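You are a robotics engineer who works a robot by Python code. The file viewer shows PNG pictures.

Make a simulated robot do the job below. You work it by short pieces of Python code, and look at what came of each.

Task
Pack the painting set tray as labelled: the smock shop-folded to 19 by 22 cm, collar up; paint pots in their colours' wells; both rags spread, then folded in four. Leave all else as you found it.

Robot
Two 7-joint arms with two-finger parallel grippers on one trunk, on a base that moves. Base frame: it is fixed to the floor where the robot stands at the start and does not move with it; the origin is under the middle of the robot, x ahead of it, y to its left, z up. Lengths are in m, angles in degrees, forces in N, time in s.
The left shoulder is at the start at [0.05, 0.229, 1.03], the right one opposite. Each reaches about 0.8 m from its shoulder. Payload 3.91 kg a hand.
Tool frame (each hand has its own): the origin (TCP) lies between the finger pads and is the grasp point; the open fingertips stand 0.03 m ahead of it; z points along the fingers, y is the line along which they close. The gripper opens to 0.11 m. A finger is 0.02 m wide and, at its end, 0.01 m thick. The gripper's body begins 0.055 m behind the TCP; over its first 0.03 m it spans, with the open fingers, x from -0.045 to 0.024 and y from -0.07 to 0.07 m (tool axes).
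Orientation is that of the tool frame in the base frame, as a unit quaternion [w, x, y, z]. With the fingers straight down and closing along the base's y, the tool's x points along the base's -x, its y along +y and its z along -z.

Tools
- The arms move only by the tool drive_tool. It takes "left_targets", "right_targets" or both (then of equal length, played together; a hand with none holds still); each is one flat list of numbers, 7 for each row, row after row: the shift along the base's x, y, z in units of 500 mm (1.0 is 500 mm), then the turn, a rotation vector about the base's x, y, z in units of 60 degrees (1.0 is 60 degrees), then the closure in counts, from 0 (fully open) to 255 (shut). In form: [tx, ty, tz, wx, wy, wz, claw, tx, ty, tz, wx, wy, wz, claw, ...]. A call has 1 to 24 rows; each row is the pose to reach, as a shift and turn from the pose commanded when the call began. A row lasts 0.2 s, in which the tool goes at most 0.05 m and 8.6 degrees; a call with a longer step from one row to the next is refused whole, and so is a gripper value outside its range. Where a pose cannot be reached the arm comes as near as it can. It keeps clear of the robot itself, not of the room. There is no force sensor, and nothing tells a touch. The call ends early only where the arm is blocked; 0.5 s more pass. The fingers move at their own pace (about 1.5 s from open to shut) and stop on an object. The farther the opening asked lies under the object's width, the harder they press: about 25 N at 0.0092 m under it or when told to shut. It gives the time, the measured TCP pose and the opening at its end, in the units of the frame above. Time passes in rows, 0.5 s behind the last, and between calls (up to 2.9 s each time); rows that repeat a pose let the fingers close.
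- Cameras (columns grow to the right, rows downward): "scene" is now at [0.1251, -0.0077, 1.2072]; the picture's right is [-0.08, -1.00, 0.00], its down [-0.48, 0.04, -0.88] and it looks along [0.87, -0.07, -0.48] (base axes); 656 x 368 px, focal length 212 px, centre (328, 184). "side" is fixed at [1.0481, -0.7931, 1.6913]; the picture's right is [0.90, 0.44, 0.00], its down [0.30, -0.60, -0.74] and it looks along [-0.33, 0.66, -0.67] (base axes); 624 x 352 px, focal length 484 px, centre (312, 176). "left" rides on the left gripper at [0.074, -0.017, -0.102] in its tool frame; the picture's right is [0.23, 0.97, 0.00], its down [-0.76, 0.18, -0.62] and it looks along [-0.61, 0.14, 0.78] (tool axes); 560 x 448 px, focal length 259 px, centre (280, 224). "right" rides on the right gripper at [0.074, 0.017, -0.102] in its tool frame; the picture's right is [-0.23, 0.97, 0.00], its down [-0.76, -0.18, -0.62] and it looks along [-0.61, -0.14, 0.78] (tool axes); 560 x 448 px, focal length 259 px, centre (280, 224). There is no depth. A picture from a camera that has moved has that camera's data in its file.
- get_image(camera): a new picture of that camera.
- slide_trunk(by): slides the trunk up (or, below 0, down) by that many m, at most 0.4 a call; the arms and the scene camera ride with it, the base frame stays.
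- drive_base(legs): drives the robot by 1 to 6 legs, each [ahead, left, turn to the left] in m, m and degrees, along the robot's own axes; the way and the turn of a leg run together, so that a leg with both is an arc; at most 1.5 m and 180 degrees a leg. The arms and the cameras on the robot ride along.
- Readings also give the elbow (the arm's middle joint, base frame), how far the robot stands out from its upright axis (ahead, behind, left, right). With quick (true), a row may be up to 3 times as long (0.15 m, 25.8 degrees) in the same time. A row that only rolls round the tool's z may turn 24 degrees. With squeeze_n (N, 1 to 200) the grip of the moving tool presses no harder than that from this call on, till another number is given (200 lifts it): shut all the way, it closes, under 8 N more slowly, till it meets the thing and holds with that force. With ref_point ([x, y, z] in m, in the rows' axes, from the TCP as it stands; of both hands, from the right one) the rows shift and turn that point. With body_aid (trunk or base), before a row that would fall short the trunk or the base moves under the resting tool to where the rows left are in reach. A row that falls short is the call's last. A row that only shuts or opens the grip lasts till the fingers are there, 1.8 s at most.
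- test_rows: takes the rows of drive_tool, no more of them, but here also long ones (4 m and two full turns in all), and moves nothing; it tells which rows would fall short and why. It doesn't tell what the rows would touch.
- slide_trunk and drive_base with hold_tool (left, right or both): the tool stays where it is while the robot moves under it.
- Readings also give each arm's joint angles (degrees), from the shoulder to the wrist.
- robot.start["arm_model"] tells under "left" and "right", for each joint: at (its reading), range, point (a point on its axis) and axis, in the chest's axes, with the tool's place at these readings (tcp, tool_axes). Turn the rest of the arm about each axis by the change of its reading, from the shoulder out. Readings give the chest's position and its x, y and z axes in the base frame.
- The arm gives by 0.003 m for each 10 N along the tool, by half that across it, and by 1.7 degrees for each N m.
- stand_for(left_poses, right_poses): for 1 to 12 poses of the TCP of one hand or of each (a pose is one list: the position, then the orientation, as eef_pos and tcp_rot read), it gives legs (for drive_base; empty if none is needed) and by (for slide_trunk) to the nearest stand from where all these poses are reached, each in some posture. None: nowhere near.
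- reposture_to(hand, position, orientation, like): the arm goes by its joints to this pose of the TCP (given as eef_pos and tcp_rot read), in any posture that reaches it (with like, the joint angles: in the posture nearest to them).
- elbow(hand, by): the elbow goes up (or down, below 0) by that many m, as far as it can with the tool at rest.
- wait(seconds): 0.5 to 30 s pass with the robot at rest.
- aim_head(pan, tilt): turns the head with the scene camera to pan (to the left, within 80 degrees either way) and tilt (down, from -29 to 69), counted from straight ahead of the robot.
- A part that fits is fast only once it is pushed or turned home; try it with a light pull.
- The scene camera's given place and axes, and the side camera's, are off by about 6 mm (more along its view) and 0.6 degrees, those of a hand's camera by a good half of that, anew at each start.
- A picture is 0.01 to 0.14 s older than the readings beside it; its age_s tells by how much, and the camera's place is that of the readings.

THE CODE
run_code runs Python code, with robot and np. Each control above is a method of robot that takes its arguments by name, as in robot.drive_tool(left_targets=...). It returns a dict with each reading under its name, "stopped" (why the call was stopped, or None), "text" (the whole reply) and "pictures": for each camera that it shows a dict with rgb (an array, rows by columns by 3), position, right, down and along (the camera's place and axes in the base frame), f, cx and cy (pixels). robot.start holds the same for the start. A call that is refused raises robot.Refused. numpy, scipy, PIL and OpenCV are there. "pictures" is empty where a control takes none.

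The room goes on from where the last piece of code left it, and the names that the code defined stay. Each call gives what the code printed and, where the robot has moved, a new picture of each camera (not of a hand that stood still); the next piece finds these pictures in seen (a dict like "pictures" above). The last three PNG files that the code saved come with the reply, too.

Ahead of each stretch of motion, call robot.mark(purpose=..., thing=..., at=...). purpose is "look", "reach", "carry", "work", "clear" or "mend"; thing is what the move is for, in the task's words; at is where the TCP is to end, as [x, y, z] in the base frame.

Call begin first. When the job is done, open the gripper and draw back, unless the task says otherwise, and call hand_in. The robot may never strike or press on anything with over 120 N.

Request:
begin()

```text
The code runs in /workdir/runs/start0.
clock: 0.0
left_eef_pos: [0.5125, 0.2134, 0.9858]
left_tcp_rot: [0.003, -0.002, 1.0, 0.002]
left_grip_width: 0.11
left_joint angles: [92.6, 36.2, -66.7, 82.8, 88.5, -114.9, 46.8]
left_elbow: [0.31, 0.3972, 1.0501]
right_eef_pos: [0.3958, -0.1304, 0.9591]
right_tcp_rot: [0.002, -0.001, 1.0, 0.001]
right_grip_width: 0.11
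right_joint angles: [90.0, 36.2, -67.2, 111.2, -81.6, 111.1, -103.6]
right_elbow: [0.3111, -0.3969, 1.0379]
trunk travel left (down, up): [-0.25, 0.253]
robot x, y, heading: [-0.0015, 0.0008, 0.1]
stands out: [0.56, 0.3, 0.47, 0.46]
chest position: [-0.0001, -0.0001, 1.0302]
chest axes: [[1.0, 0.0, 0.0], [0.0, 1.0, 0.0], [0.0, 0.0, 1.0]]
head pan, tilt: [-4.6, 28.7]
at 0 s; pictures: scene, right, left, side
```

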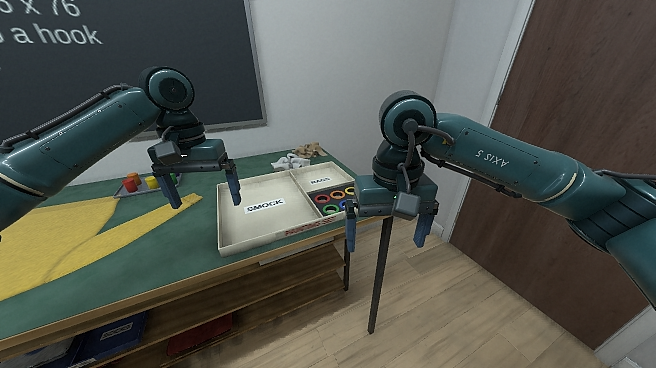

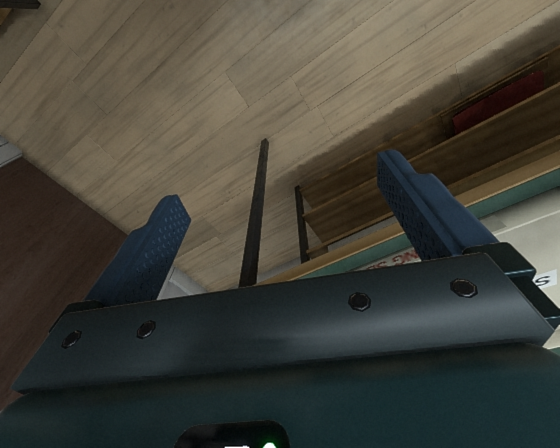

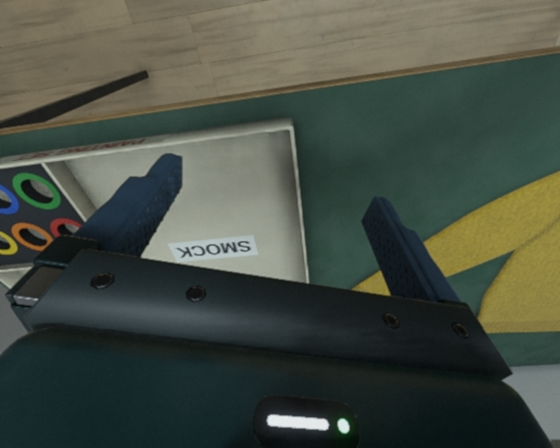

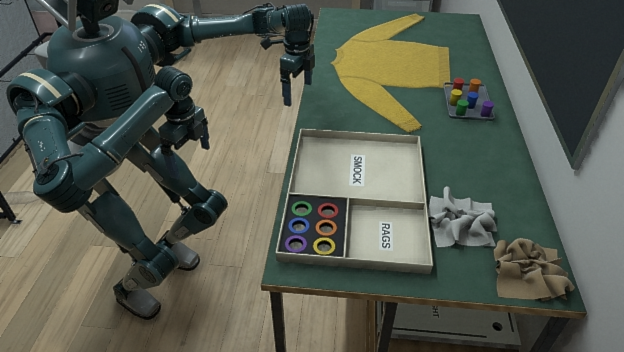

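```python
from PIL import Image
import json
st=robot.start
print(st.keys())
print(st['text'] if 'text' in st else '')
for k,v in st['pictures'].items():
    print(k,{a:b for a,b in v.items() if a!='rgb'})
print(st['arm_model'])
def save(p,name,box=None,s=3):
    im=Image.fromarray(np.asarray(p['rgb']).astype(np.uint8))
    if box: im=im.crop(box)
    im=im.resize((int(im.width*s),int(im.height*s)),Image.LANCZOS); im.save(name)
save(st['pictures']['side'],'a.png',(250,0,624,352),4)
save(st['pictures']['scene'],'b.png',(0,120,400,368),4)
```

```text
dict_keys(['stopped', 'text', 'clock', 'left_eef_pos', 'left_tcp_rot', 'left_grip_width', 'left_joint angles', 'left_elbow', 'right_eef_pos', 'right_tcp_rot', 'right_grip_width', 'right_joint angles', 'right_elbow', 'trunk travel left (down, up)', 'robot x, y, heading', 'stands out', 'chest position', 'chest axes', 'head pan, tilt', 'pictures', 'arm_model'])
clock: 0.0
left_eef_pos: [0.5125, 0.2134, 0.9858]
left_tcp_rot: [0.003, -0.002, 1.0, 0.002]
left_grip_width: 0.11
left_joint angles: [92.6, 36.2, -66.7, 82.8, 88.5, -114.9, 46.8]
left_elbow: [0.31, 0.3972, 1.0501]
right_eef_pos: [0.3958, -0.1304, 0.9591]
right_tcp_rot: [0.002, -0.001, 1.0, 0.001]
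right_grip_width: 0.11
right_joint angles: [90.0, 36.2, -67.2, 111.2, -81.6, 111.1, -103.6]
right_elbow: [0.3111, -0.3969, 1.0379]
trunk travel left (down, up): [-0.25, 0.253]
robot x, y, heading: [-0.0015, 0.0008, 0.1]
stands out: [0.56, 0.3, 0.47, 0.46]
chest position: [-0.0001, -0.0001, 1.0302]
chest axes: [[1.0, 0.0, 0.0], [0.0, 1.0, 0.0], [0.0, 0.0, 1.0]]
head pan, tilt: [-4.6, 28.7]
scene {'position': array([ 0.1251, -0.0077,  1.2072]), 'right': array([-0.0806, -0.9967,  0.    ]), 'down': array([-0.4787,  0.0387, -0.8771]), 'along': array([ 0.8743, -0.0707, -0.4803]), 'f': 212.4, 'cx': 328.0, 'cy': 184.0, 'age_s': 0.049}
right {'position': array([ 0.3214, -0.1133,  1.0601]), 'right': array([0.2255, 0.9742, 0.0021]), 'down': array([ 0.7589, -0.1769,  0.6267]), 'along': array([ 0.6109, -0.1397, -0.7794]), 'f': 259.3, 'cx': 280.0, 'cy': 224.0, 'age_s': 0.038}
left {'position': array([0.4376, 0.1949, 1.0871]), 'right': array([-0.2315,  0.9728,  0.0024]), 'down': array([0.7569, 0.1786, 0.6286]), 'along': array([ 0.6111,  0.1473, -0.7777]), 'f': 259.3, 'cx': 280.0, 'cy': 224.0, 'age_s': 0.03}
side {'position': array([ 1.0481, -0.7931,  1.6913]), 'right': array([0.8968, 0.4424, 0.    ]), 'down': array([ 0.2981, -0.6043, -0.7389]), 'along': array([-0.3268,  0.6626, -0.6738]), 'f': 483.6, 'cx': 312.0, 'cy': 176.0, 'age_s': 0.033}
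{'left': {'at': [92.6, 36.24, -66.69, 82.8, 88.55, -114.85, 46.81], 'range': [[-66.0, 170.0], [-23.0, 147.0], [-147.0, 147.0], [2.0, 144.0], [-164.0, 164.0], [-115.0, 115.0], [-172.0, 172.0]], 'point': [[0.05, 0.1646, 0.0], [0.05, 0.229, 0.0], [0.1249, 0.284, 0.0034], [0.3103, 0.3975, 0.0197], [0.3846, 0.3476, 0.0598], [0.5113, 0.2128, 0.1458], [0.5116, 0.213, 0.0908]], 'axis': [[0.0, -1.0, 0.0], [-0.0454, 0.0, 0.999], [-0.8057, -0.5912, -0.0366], [0.2753, -0.3191, -0.9068], [-0.6213, 0.6608, -0.4212], [-0.7264, -0.6872, -0.0067], [-0.0055, -0.0039, 1.0]], 'slides': [False, False, False, False, False, False, False], 'tcp': [0.5124, 0.2135, -0.0442], 'tool_axes': [[-1.0, -0.004, -0.0055], [-0.004, 1.0, 0.0039], [0.0055, 0.0039, -1.0]]}, 'right': {'at': [90.03, 36.19, -67.21, 111.15, -81.56, 111.08, -103.56], 'range': [[-66.0, 170.0], [-23.0, 147.0], [-147.0, 147.0], [2.0, 144.0], [-164.0, 164.0], [-115.0, 115.0], [-172.0, 172.0]], 'point': [[0.05, -0.1646, 0.0], [0.05, -0.229, 0.0], [0.1251, -0.2839, 0.0], [0.3111, -0.3972, 0.0079], [0.3508, -0.3157, 0.0454], [0.3949, -0.1307, 0.1191], [0.3951, -0.1307, 0.0641]], 'axis': [[0.0, -1.0, 0.0], [0.0005, 0.0, -1.0], [0.807, -0.5905, 0.0004], [-0.2292, -0.3126, 0.9218], [0.2163, 0.907, 0.3614], [-0.9724, 0.2333, -0.0035], [0.0038, 0.001, -1.0]], 'slides': [False, False, False, False, False, False, False], 'tcp': [0.3957, -0.1305, -0.0709], 'tool_axes': [[-1.0, -0.0013, -0.0038], [-0.0013, 1.0, 0.001], [0.0038, 0.001, -1.0]]}}
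at 0 s; pictures: a.png, b.png
```

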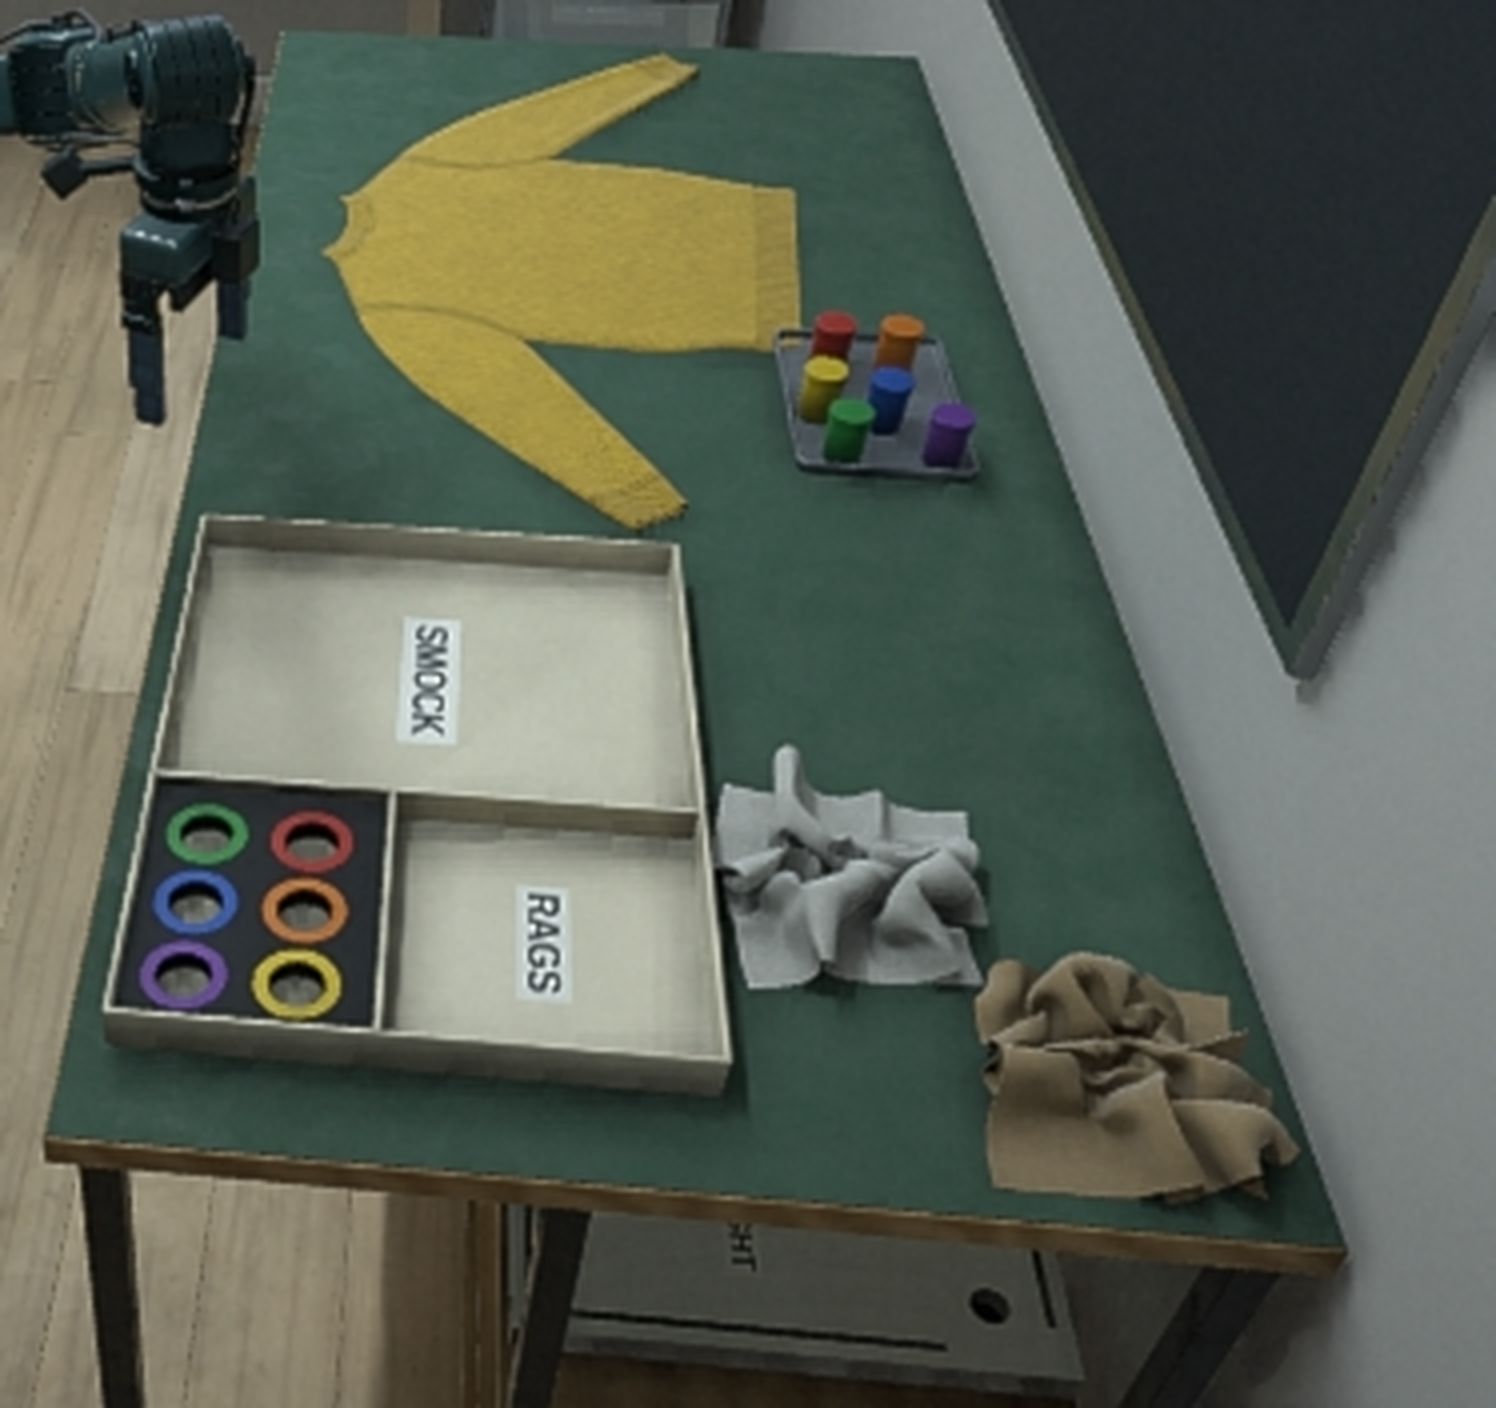

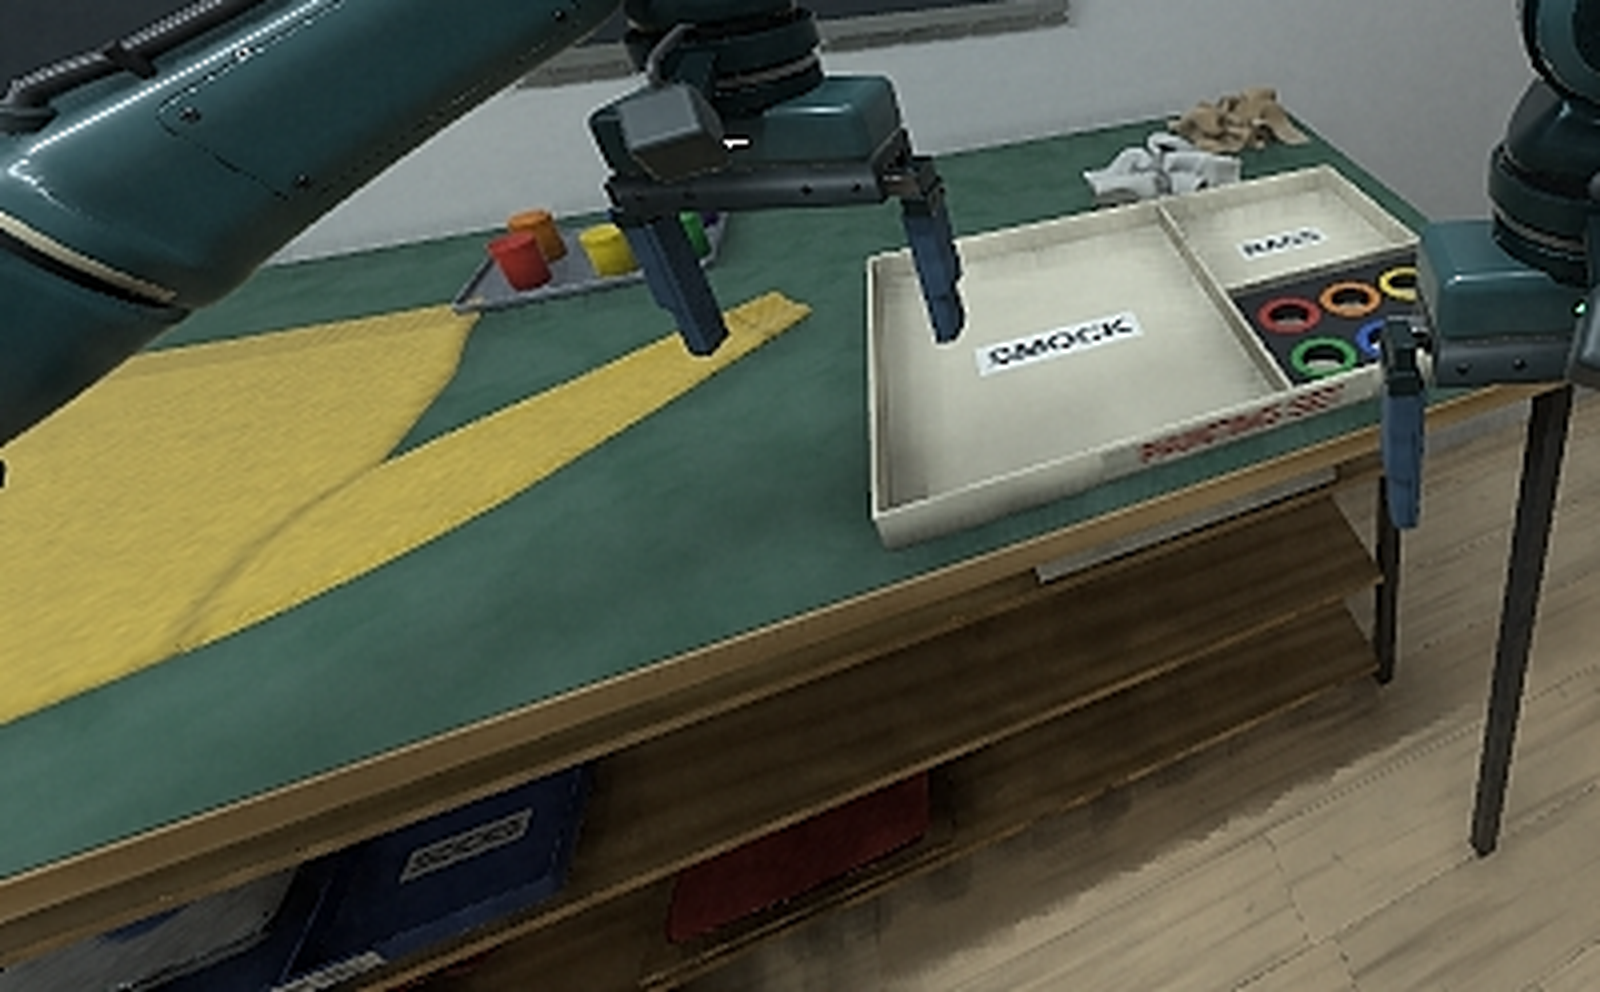

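```python
def ray(p,u,v):
    d=np.array(p['along'])+(u-p['cx'])/p['f']*np.array(p['right'])+(v-p['cy'])/p['f']*np.array(p['down'])
    return np.array(p['position']),d/np.linalg.norm(d)
def tri(*obs):
    A=np.zeros((3,3));b=np.zeros(3);R=[]
    for p,u,v in obs:
        o,d=ray(p,u,v);M=np.eye(3)-np.outer(d,d);A+=M;b+=M@o;R.append((o,M))
    x=np.linalg.solve(A,b)
    return x,[round(float(np.linalg.norm(M@(x-o))),4) for o,M in R]
def onz(p,u,v,z):
    o,d=ray(p,u,v);return o+d*(z-o[2])/d[2]
def proj(p,X):
    d=np.array(X)-p['position'];z=d@p['along']
    return np.array([p['cx']+p['f']*(d@p['right'])/z,p['cy']+p['f']*(d@p['down'])/z])
np.set_printoptions(precision=4,suppress=True,linewidth=150)
P0=st['pictures'];S=P0['side'];C=P0['scene'];L=P0['left']
a=lambda x,y:(S,250+x/4,y/4); b=lambda x,y:(C,x/4,120+y/4)
print('tray nl',tri(a(204,517),b(876,517),(L,291,121)))
print('tray fl',tri(a(679,545),b(870,258)))
print('tray fr',tri(a(730,1060),b(1328,166)))
print('cuff1',tri(a(637,529),b(812,310)))
print('cuff2',tri(a(688,506),b(778,291)))
print('armpit',tri(a(527,342),b(385,461)))
print('green',tri(a(207,833),b(1324,357),(L,36,190)))
print('red',tri(a(312,841),b(1289,314)))
print('smock label',tri(a(430,681),b(1058,343),(L,214,248)))
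print('redpot',tri(a(834,324),b(513,244)))
```

```text
tray nl (array([0.512 , 0.2223, 0.8305]), [0.001, 0.0022, 0.0021])
tray fl (array([0.8361, 0.3407, 0.8331]), [0.0008, 0.0008])
tray fr (array([ 0.9974, -0.0968,  0.8406]), [0.001, 0.001])
cuff1 (array([0.795 , 0.3824, 0.8051]), [0.001, 0.001])
cuff2 (array([0.8222, 0.4218, 0.8099]), [0.0005, 0.0005])
armpit (array([0.627 , 0.6016, 0.799 ]), [0.0022, 0.0022])
green (array([ 0.6605, -0.0559,  0.822 ]), [0.0041, 0.0047, 0.0068])
red (array([ 0.7194, -0.0369,  0.8264]), [0.0004, 0.0004])
smock label (array([0.7228, 0.1577, 0.8059]), [0.0037, 0.0026, 0.0054])
redpot (array([0.8669, 0.665 , 0.8465]), [0.0024, 0.0024])
at 0 s; pictures: none, as the robot has not moved
```

```python
import cv2
for n,(x,y) in dict(nr=(46,1134),fr=(1348,1252),fl=(918,58),nl=(281,32)).items():
    print(n,onz(*a(x,y),0.797))
print('edge scene',onz(*b(0,878),0.797),onz(*b(800,618),0.797),onz(*b(1380,425),0.797))
print('edge left',onz(L,0,127,0.797),onz(L,280,87,0.797),onz(L,559,50,0.797))
def ortho(p,z,o,ang,xr,yr,res=0.001,grid=0.05,name=None):
    # picture: up = +X(local), right = -Y(local)
    c,s=np.cos(np.radians(ang)),np.sin(np.radians(ang))
    xs=np.arange(xr[1],xr[0],-res)-res/2;ys=np.arange(yr[1],yr[0],-res)-res/2
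    X,Y=np.meshgrid(xs,ys,indexing='ij')
    W=np.stack([o[0]+c*X-s*Y,o[1]+s*X+c*Y,np.full_like(X,z)],-1)-p['position']
    Z=W@p['along'];U=p['cx']+p['f']*(W@p['right'])/Z-0.5;V=p['cy']+p['f']*(W@p['down'])/Z-0.5
    U[Z<0]=-10
    im=cv2.remap(np.asarray(p['rgb']).astype(np.uint8),U.astype(np.float32),V.astype(np.float32),cv2.INTER_CUBIC)
    if grid:
        ov=im.copy()
        for gx in np.arange(np.ceil(xr[0]/grid)*grid,xr[1],grid):
            r=int(round((xr[1]-gx)/res));cv2.line(ov,(0,r),(im.shape[1],r),(255,255,255),1);cv2.putText(im,'%.2f'%gx,(2,r-2),0,0.45,(255,60,255),1);cv2.putText(ov,'%.2f'%gx,(2,r-2),0,0.45,(255,60,255),1)
        for gy in np.arange(np.ceil(yr[0]/grid)*grid,yr[1],grid):
            r=int(round((yr[1]-gy)/res));cv2.line(ov,(r,0),(r,im.shape[0]),(255,255,255),1);cv2.putText(im,'%.2f'%gy,(r+2,12),0,0.4,(255,60,255),1);cv2.putText(ov,'%.2f'%gy,(r+2,12),0,0.4,(255,60,255),1)
        im=cv2.addWeighted(im,0.75,ov,0.25,0)
    if name: Image.fromarray(im).save(name)
    return im
ortho(S,0.797,(0,0),21,(0.45,1.4),(-0.6,1.2),0.001,0.05,'a.png');
```

```text
nr [ 0.6701 -0.2787  0.797 ]
fr [ 1.3191 -0.0407  0.797 ]
fl [0.8057 1.338  0.797 ]
nl [0.1582 1.0938 0.797 ]
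edge scene [0.362  0.5393 0.797 ] [0.4704 0.2548 0.797 ] [ 0.6091 -0.0971  0.797 ]
edge left [ 0.6027 -0.0822  0.797 ] [0.4928 0.2087 0.797 ] [0.4022 0.4552 0.797 ]
at 0 s; pictures: a.png
```

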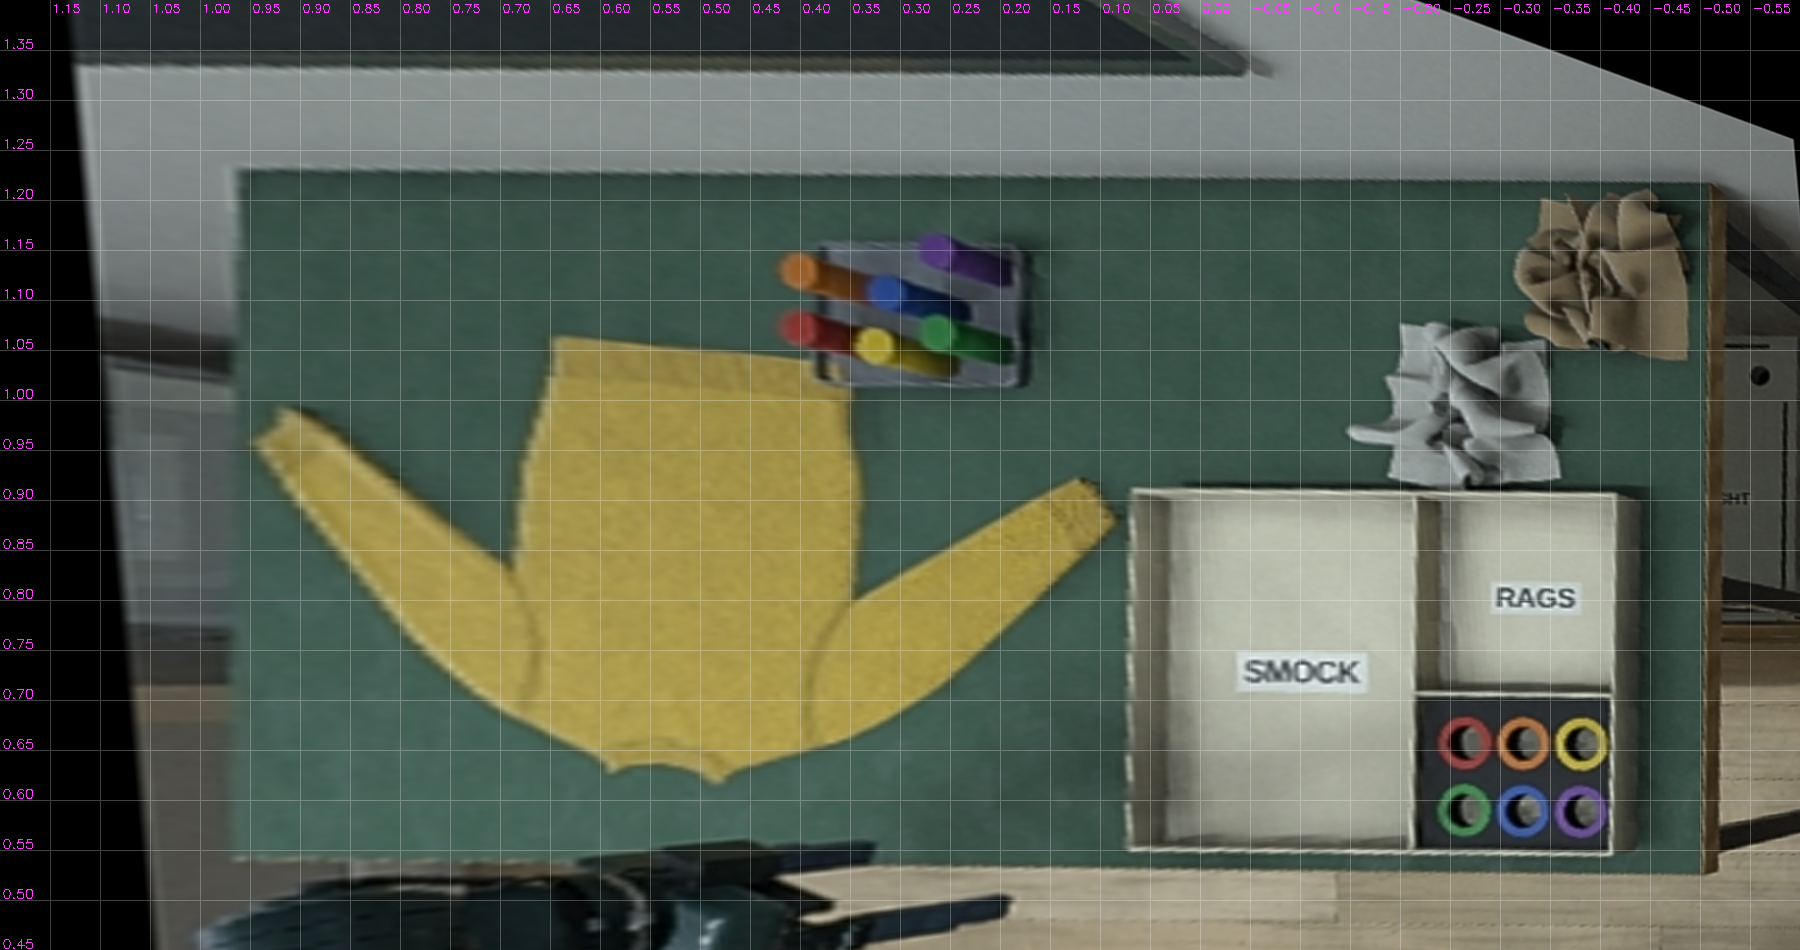

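```python
from scipy.spatial.transform import Rotation as Rot
TA=20.4
RT=Rot.from_euler('z',TA,degrees=True)
def T2B(p): return RT.apply(np.array(p,float))
def B2T(p): return RT.inv().apply(np.array(p,float))
R0=P0['right']
print('shelf post',B2T(onz(C,346,290,0)),B2T(onz(R0,298,186,0)))
print('table leg',B2T(onz(C,371,333,0)),B2T(onz(R0,265,140,0)))
# knees
for nm,(u,v),y in [('lknee',(226,203),0.12),('rknee',(178,262),-0.12),('rtoe',(158,310),-0.12),('torso',(155,85),0.0),('belly',(140,140),0.0)]:
    o,d=ray(S,u,v);print(nm,o+d*(y-o[1])/d[1])
def q_of(R): 
    q=R.as_quat();return [q[3],q[0],q[1],q[2]]
def R_of(q): return Rot.from_quat([q[1],q[2],q[3],q[0]])
DOWN=Rot.from_matrix(np.diag([-1.,1,-1]))
def ori(yaw=0,lean=0,ldir=0):
    # table frame: yaw about vertical from DOWN; then fingertips lean by 'lean' deg toward heading ldir
    ax=np.array([np.sin(np.radians(ldir)),-np.cos(np.radians(ldir)),0])
    return RT*Rot.from_rotvec(ax*np.radians(lean))*Rot.from_euler('z',yaw,degrees=True)*DOWN
print(B2T(ori(0,30,0).apply([0,0,1])))
def pose(p,R): return [float(x) for x in list(T2B(p))+q_of(R)]
for lean in (0,20,35):
    r=robot.stand_for(left_poses=[pose((1.04,0.64,0.825),ori(0,lean,0)),pose((0.66,0.40,0.825),ori(0))],right_poses=[pose((1.02,0.36,0.825),ori(0,lean,0)),pose((0.68,0.66,0.825),ori(0))])
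    print(lean,r['text'])
save(S,'a.png',(0,0,330,352),4)
```

```text
shelf post [ 0.827  -0.5064  0.    ] [ 0.83   -0.4895  0.    ]
table leg [ 0.5596 -0.5047  0.    ] [ 0.5655 -0.4909  0.    ]
lknee [0.2687 0.12   0.5046]
rknee [ 0.2354 -0.12    0.4383]
rtoe [ 0.0416 -0.12    0.0221]
torso [0.2032 0.     1.021 ]
belly [0.0853 0.     0.7994]
[ 0.5    0.    -0.866]
0 legs: None
by: None
20 legs: [[0.15, 0.675, 0.0], [0.0, 0.0, 15.0]]
by: 0.0
35 legs: [[0.15, 0.675, 0.0], [0.0, 0.0, 15.0]]
by: 0.0
at 0 s; pictures: scene, side, a.png
```

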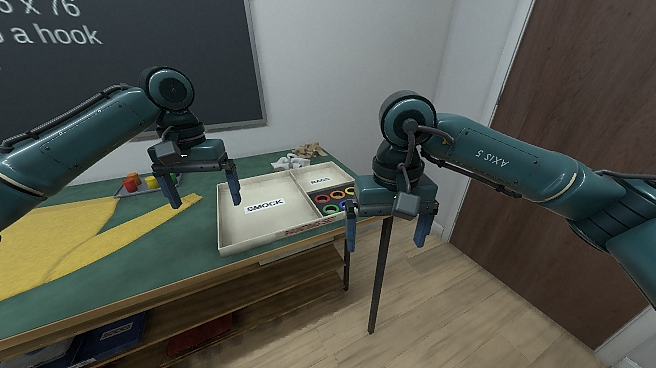

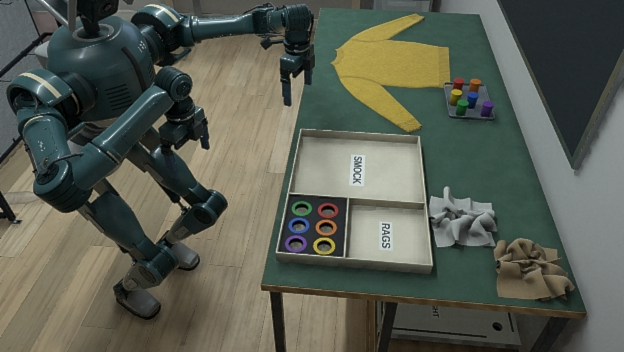

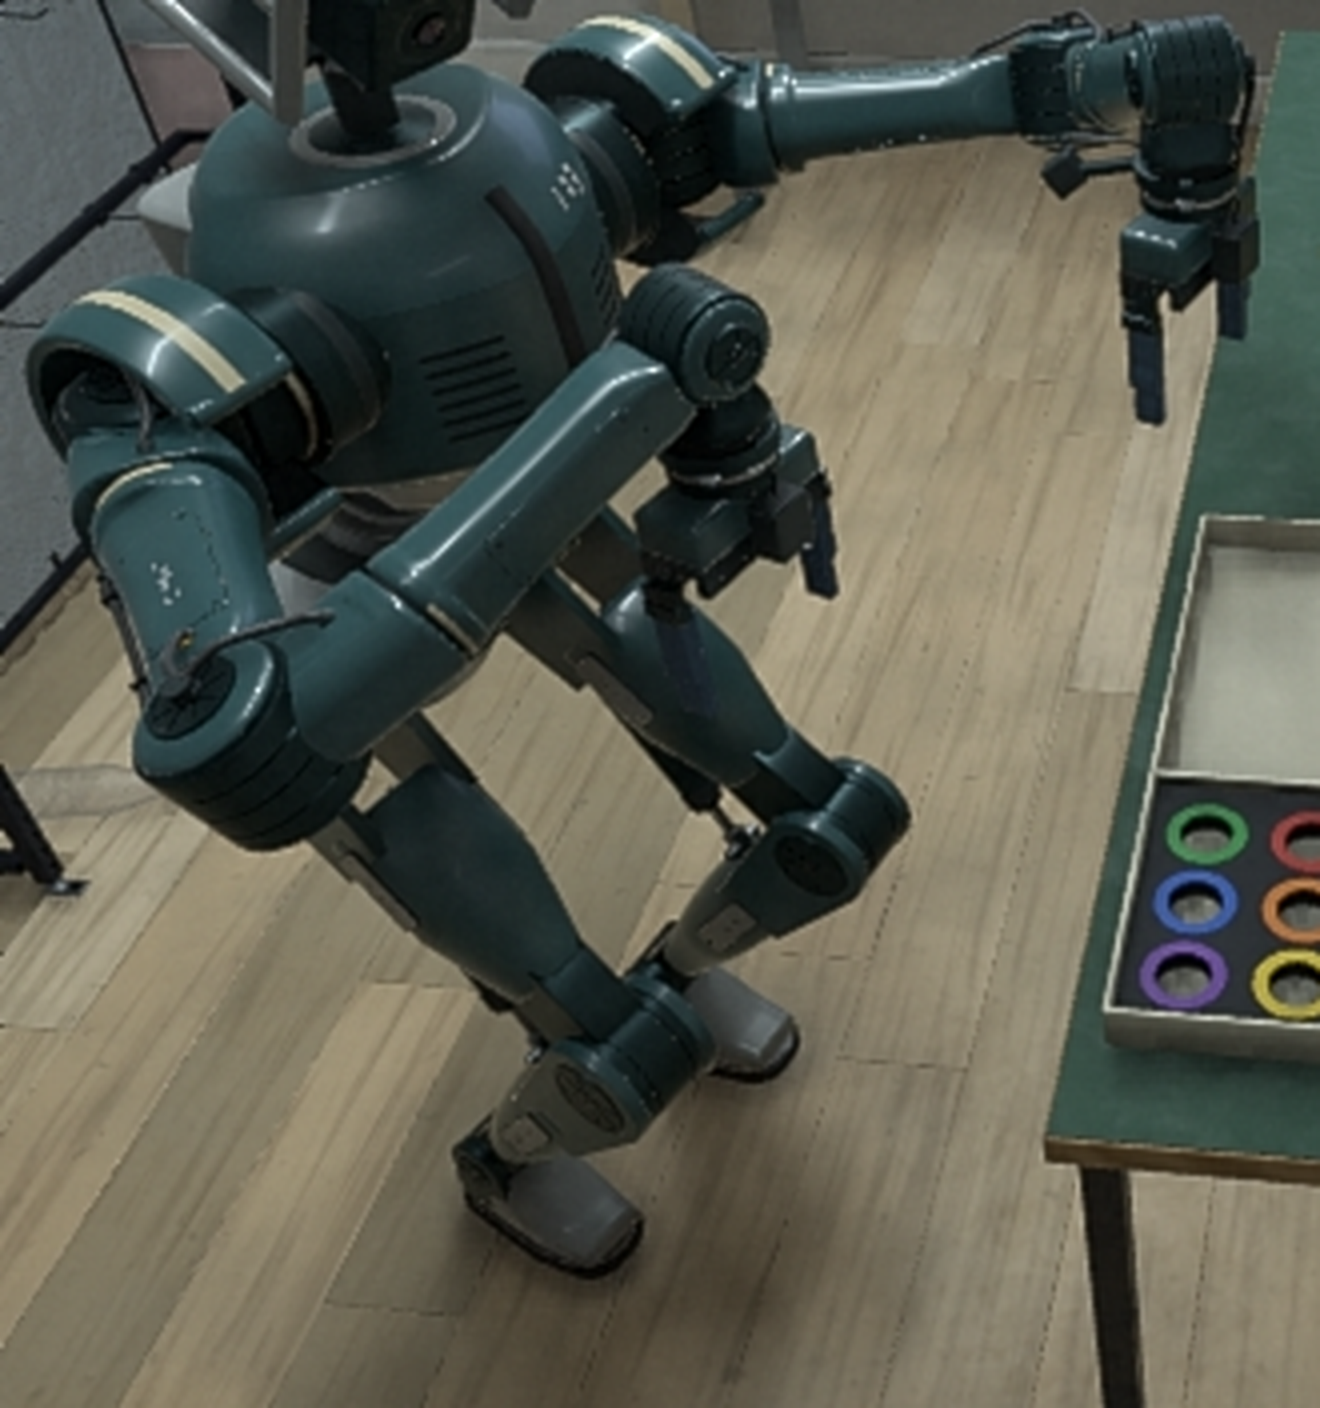

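```python
from scipy.optimize import least_squares
AM=st['arm_model']
def fk(h,q):
    m=AM[h];R=np.eye(3);t=np.zeros(3);pts=[]
    for i in range(7):
        p=np.array(m['point'][i]);ax=np.array(m['axis'][i]);ax=ax/np.linalg.norm(ax)
        pts.append(R@p+t)
        th=np.radians(q[i]-m['at'][i]);K=np.array([[0,-ax[2],ax[1]],[ax[2],0,-ax[0]],[-ax[1],ax[0],0]])
        Ri=np.eye(3)+np.sin(th)*K+(1-np.cos(th))*K@K
        t=R@(p-Ri@p)+t;R=R@Ri
    return R@np.array(m['tcp'])+t,R@np.array(m['tool_axes']).T,pts
def segd(p,a_,b_):
    d=b_-a_;s=np.clip((p-a_)@d/(d@d),0,1);return np.linalg.norm(a_+s*d-p)
def ik(h,p,R,q0=None):
    m=AM[h];lo=np.array(m['range'])[:,0]+2;hi=np.array(m['range'])[:,1]-2
    q0=np.clip(np.array(m['at'] if q0 is None else q0,float),lo+.1,hi-.1);mid=(lo+hi)/2
    def f(q):
        t,Rq,pts=fk(h,q)
        return np.r_[(t-p)*100,Rot.from_matrix(Rq@R.T).as_rotvec()*20,((q-mid)/(hi-lo)*2)**3*0.05]
    r=least_squares(f,q0,bounds=(lo,hi),max_nfev=80)
    t,Rq,pts=fk(h,r.x)
    c=np.array([0.02,0,0.0])
    return r.x,np.linalg.norm(t-p),np.degrees(Rot.from_matrix(Rq@R.T).magnitude()),pts,min(segd(c,pts[3],pts[5]),segd(c,pts[5],t))
def evalstand(bx,by,hd,cz,items):
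    Rb=Rot.from_euler('z',TA+hd,degrees=True);o=T2B((bx,by,cz))
    for h,p,R in items:
        q,e,ea,pts,cl=ik(h,Rb.inv().apply(T2B(p)-o),(Rb.inv()*R).as_matrix())
        print('  ',h,np.round(p,3),'err %.3f %.1f'%(e,ea),np.round(q).astype(int),'elbow',np.round(pts[3],2),'clear %.2f'%cl)
SM0=np.array([0.626,0.537]);SA=-5.0
def sm(u,v,z):
    c,s=np.cos(np.radians(SA)),np.sin(np.radians(SA));return np.array([SM0[0]+c*u-s*v,SM0[1]+s*u+c*v,z])
it=[('right',sm(.40,-.14,.826),ori(SA,20,SA)),('right',sm(.40,-.04,.83),ori(SA,20,SA)),('left',sm(.08,-.16,.826),ori(SA)),('left',sm(.08,-.02,.83),ori(SA)),
    ('left',sm(.40,.14,.826),ori(SA,20,SA)),('right',sm(.08,.16,.826),ori(SA)),('left',sm(.02,.08,.826),ori(SA+90)),('right',sm(.02,-.08,.826),ori(SA-90))]
for cz in (1.03,1.13,1.2):
    print(cz);evalstand(0.35,0.56,SA,cz,it)
```

```text
1.03
   right [1.012 0.363 0.826] err 0.000 0.0 [  90   15  -96   50  -98   69 -143] elbow [ 0.35 -0.29 -0.  ] clear 0.44
   right [1.021 0.462 0.83 ] err 0.000 0.0 [  89   -1  -95   35  -99   71 -141] elbow [ 0.36 -0.2  -0.01] clear 0.39
   left [0.692 0.371 0.826] err 0.000 0.0 [ 93 -13 -96  79  94 -84  92] elbow [0.35 0.14 0.01] clear 0.33
   left [0.704 0.51  0.83 ] err 0.000 0.0 [  98   13 -100  107   95  -80   93] elbow [0.35 0.28 0.04] clear 0.34
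   left [1.037 0.642 0.826] err 0.000 0.0 [ 84  16 -82  50  70 -75  36] elbow [ 0.35  0.29 -0.03] clear 0.44
   right [0.72  0.689 0.826] err 0.000 0.0 [ 95 -14 -98  79 -83  82 -88] elbow [ 0.35 -0.14  0.03] clear 0.33
   left [0.653 0.615 0.826] err 0.000 0.0 [ 142    5 -142  131  125  -32  170] elbow [0.25 0.24 0.24] clear 0.29
   right [0.639 0.456 0.826] err 0.000 0.0 [ 101   31 -104  131  -88   78    9] elbow [ 0.32 -0.37  0.05] clear 0.29
1.13
   right [1.012 0.363 0.826] err 0.000 0.0 [  80   12  -96   43 -103   60 -144] elbow [ 0.35 -0.27 -0.06] clear 0.43
   right [1.021 0.462 0.83 ] err 0.000 0.0 [  79   -7  -94   23 -103   62 -145] elbow [ 0.35 -0.17 -0.06] clear 0.38
   left [0.692 0.371 0.826] err 0.000 0.0 [ 75 -13 -96  75  77 -84  90] elbow [ 0.34  0.14 -0.08] clear 0.34
   left [0.704 0.51  0.83 ] err 0.000 0.0 [  81   12 -101  103   78  -80   93] elbow [ 0.35  0.28 -0.05] clear 0.35
   left [1.037 0.642 0.826] err 0.000 0.0 [ 72  12 -75  43  60 -67  33] elbow [ 0.34  0.27 -0.09] clear 0.43
   right [0.72  0.689 0.826] err 0.000 0.0 [ 78 -14 -99  75 -99  81 -90] elbow [ 0.34 -0.13 -0.06] clear 0.34
   left [0.653 0.615 0.826] err 0.000 0.0 [  38   28  -63  127   51 -112  170] elbow [ 0.23  0.36 -0.22] clear 0.31
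   right [0.639 0.456 0.826] err 0.000 0.0 [  82   31 -107  126 -108   78    9] elbow [ 0.32 -0.37 -0.04] clear 0.31
1.2
   right [1.012 0.363 0.826] err 0.000 0.0 [  72    5  -95   28 -103   53 -151] elbow [ 0.34 -0.24 -0.1 ] clear 0.41
   right [1.021 0.462 0.83 ] err 0.008 1.6 [  71  -14  -88    8 -109   53 -153] elbow [ 0.33 -0.13 -0.1 ] clear 0.35
   left [0.692 0.371 0.826] err 0.000 0.0 [ 62 -14 -94  68  64 -83  85] elbow [ 0.31  0.13 -0.14] clear 0.34
   left [0.704 0.51  0.83 ] err 0.000 0.0 [ 68  12 -99  97  66 -80  89] elbow [ 0.33  0.27 -0.12] clear 0.37
   left [1.037 0.642 0.826] err 0.000 0.0 [ 66   5 -71  28  55 -59  26] elbow [ 0.34  0.24 -0.12] clear 0.41
   right [0.72  0.689 0.826] err 0.000 0.0 [  67  -15 -100   68 -109   79  -94] elbow [ 0.32 -0.13 -0.12] clear 0.34
   left [0.653 0.615 0.826] err 0.000 0.0 [  29   28  -64  120   39 -104  162] elbow [ 0.19  0.36 -0.24] clear 0.34
   right [0.639 0.456 0.826] err 0.000 0.0 [  69   30 -106  119 -120   77    5] elbow [ 0.31 -0.37 -0.11] clear 0.34
at 0 s; pictures: none, as the robot has not moved
```

```python
cur=dict(st)
def upd(r):
    global cur
    cur=r
    if r.get('stopped'): print('STOPPED',r['stopped'])
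    return r
def base_T():
    x,y,h=cur['robot x, y, heading'];p=B2T((x,y,0));return np.array([p[0],p[1],h-TA])
def leg_to(X,Y,H,frm=None):
    x,y,h=base_T() if frm is None else frm
    d=np.array([X-x,Y-y]);c,s=np.cos(np.radians(h)),np.sin(np.radians(h));d=np.array([c*d[0]+s*d[1],-s*d[0]+c*d[1]])
    th=np.radians(H-h)
    if abs(th)>1e-4:
        V=np.array([[np.sin(th),-(1-np.cos(th))],[1-np.cos(th),np.sin(th)]])/th;d=np.linalg.solve(V,d)
    return [float(d[0]),float(d[1]),float(H-h)]
print(base_T())
mid=(0.13,0.21,-5.0)
legs=[leg_to(*mid),leg_to(0.35,0.56,-5.0,frm=mid)]
print(legs)
robot.mark(purpose='reach',thing='smock',at=list(T2B(sm(.25,.2,.986))))
r=upd(robot.drive_base(legs=legs));print(r['text'])
r=upd(robot.aim_head(pan=0,tilt=50));print(base_T())
```

```text
[ -0.0011   0.0013 -20.3   ]
[[0.08247873131435175, 0.23306868872434283, 15.299999999999997], [0.18865832361850363, 0.3678424077365958, 0.0]]
clock: 5.9
left_eef_pos: [0.5705, 0.9886, 0.9856]
left_tcp_rot: [0.002, -0.138, 0.99, 0.002]
left_grip_width: 0.11
left_joint angles: [92.6, 36.2, -66.7, 82.8, 88.6, -114.8, 46.8]
left_elbow: [0.3259, 1.1108, 1.0499]
right_eef_pos: [0.5506, 0.6256, 0.9592]
right_tcp_rot: [0.002, -0.137, 0.991, 0.0]
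right_grip_width: 0.11
right_joint angles: [90.0, 36.2, -67.2, 111.1, -81.6, 111.1, -103.6]
right_elbow: [0.541, 0.3462, 1.038]
trunk travel left (down, up): [-0.25, 0.253]
robot x, y, heading: [0.1349, 0.644, 15.6]
stands out: [0.56, 0.3, 0.47, 0.46]
chest position: [0.1343, 0.6451, 1.03]
chest axes: [[0.9632, 0.2689, -0.0004], [-0.2689, 0.9632, -0.0003], [0.0003, 0.0004, 1.0]]
head pan, tilt: [-4.6, 28.7]
[ 0.3507  0.5563 -4.8   ]
at 7 s; pictures: scene, right, left, side
```

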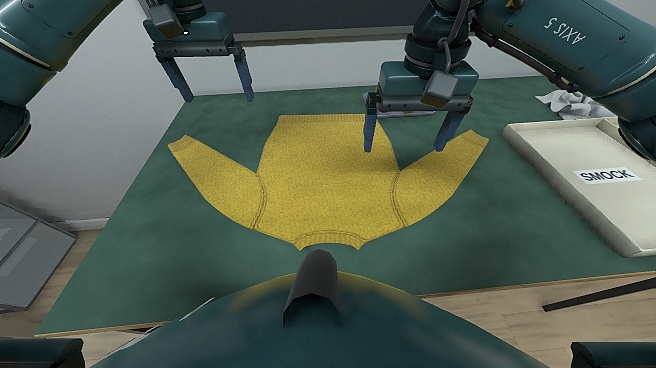

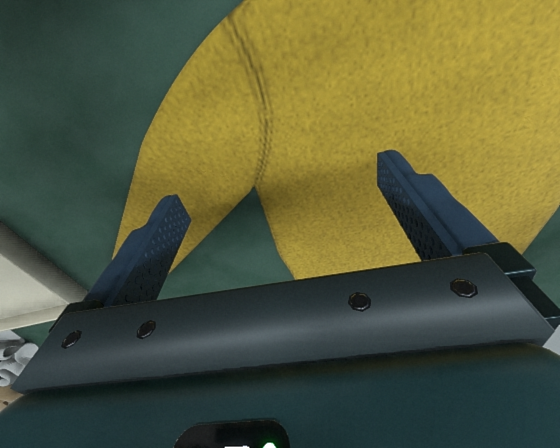

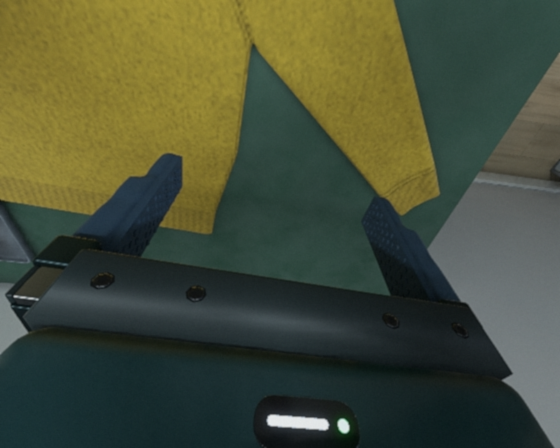

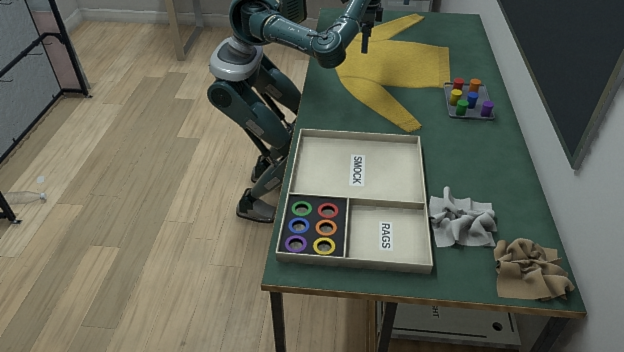

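```python
P1=dict(seen)
C=P1['scene'];L=P1['left'];Rr=P1['right'];S=P1['side']
def avg(cam,n=6):
    ps=[robot.get_image(camera=cam)['pictures'][cam] for _ in range(n)]
    p=dict(ps[-1]);p['rgb']=np.mean([np.asarray(x['rgb'],float) for x in ps],0);return p
C=avg('scene');S=avg('side')
save(C,'a.png',(150,80,510,270),5)
save(S,'b.png',(400,30,520,135),12)
ortho(C,0.797,(0,0),TA,(0.5,1.25),(0.0,1.05),0.0007,0.05,'c.png');
```

```text
at 7 s; pictures: a.png, b.png, c.png
```

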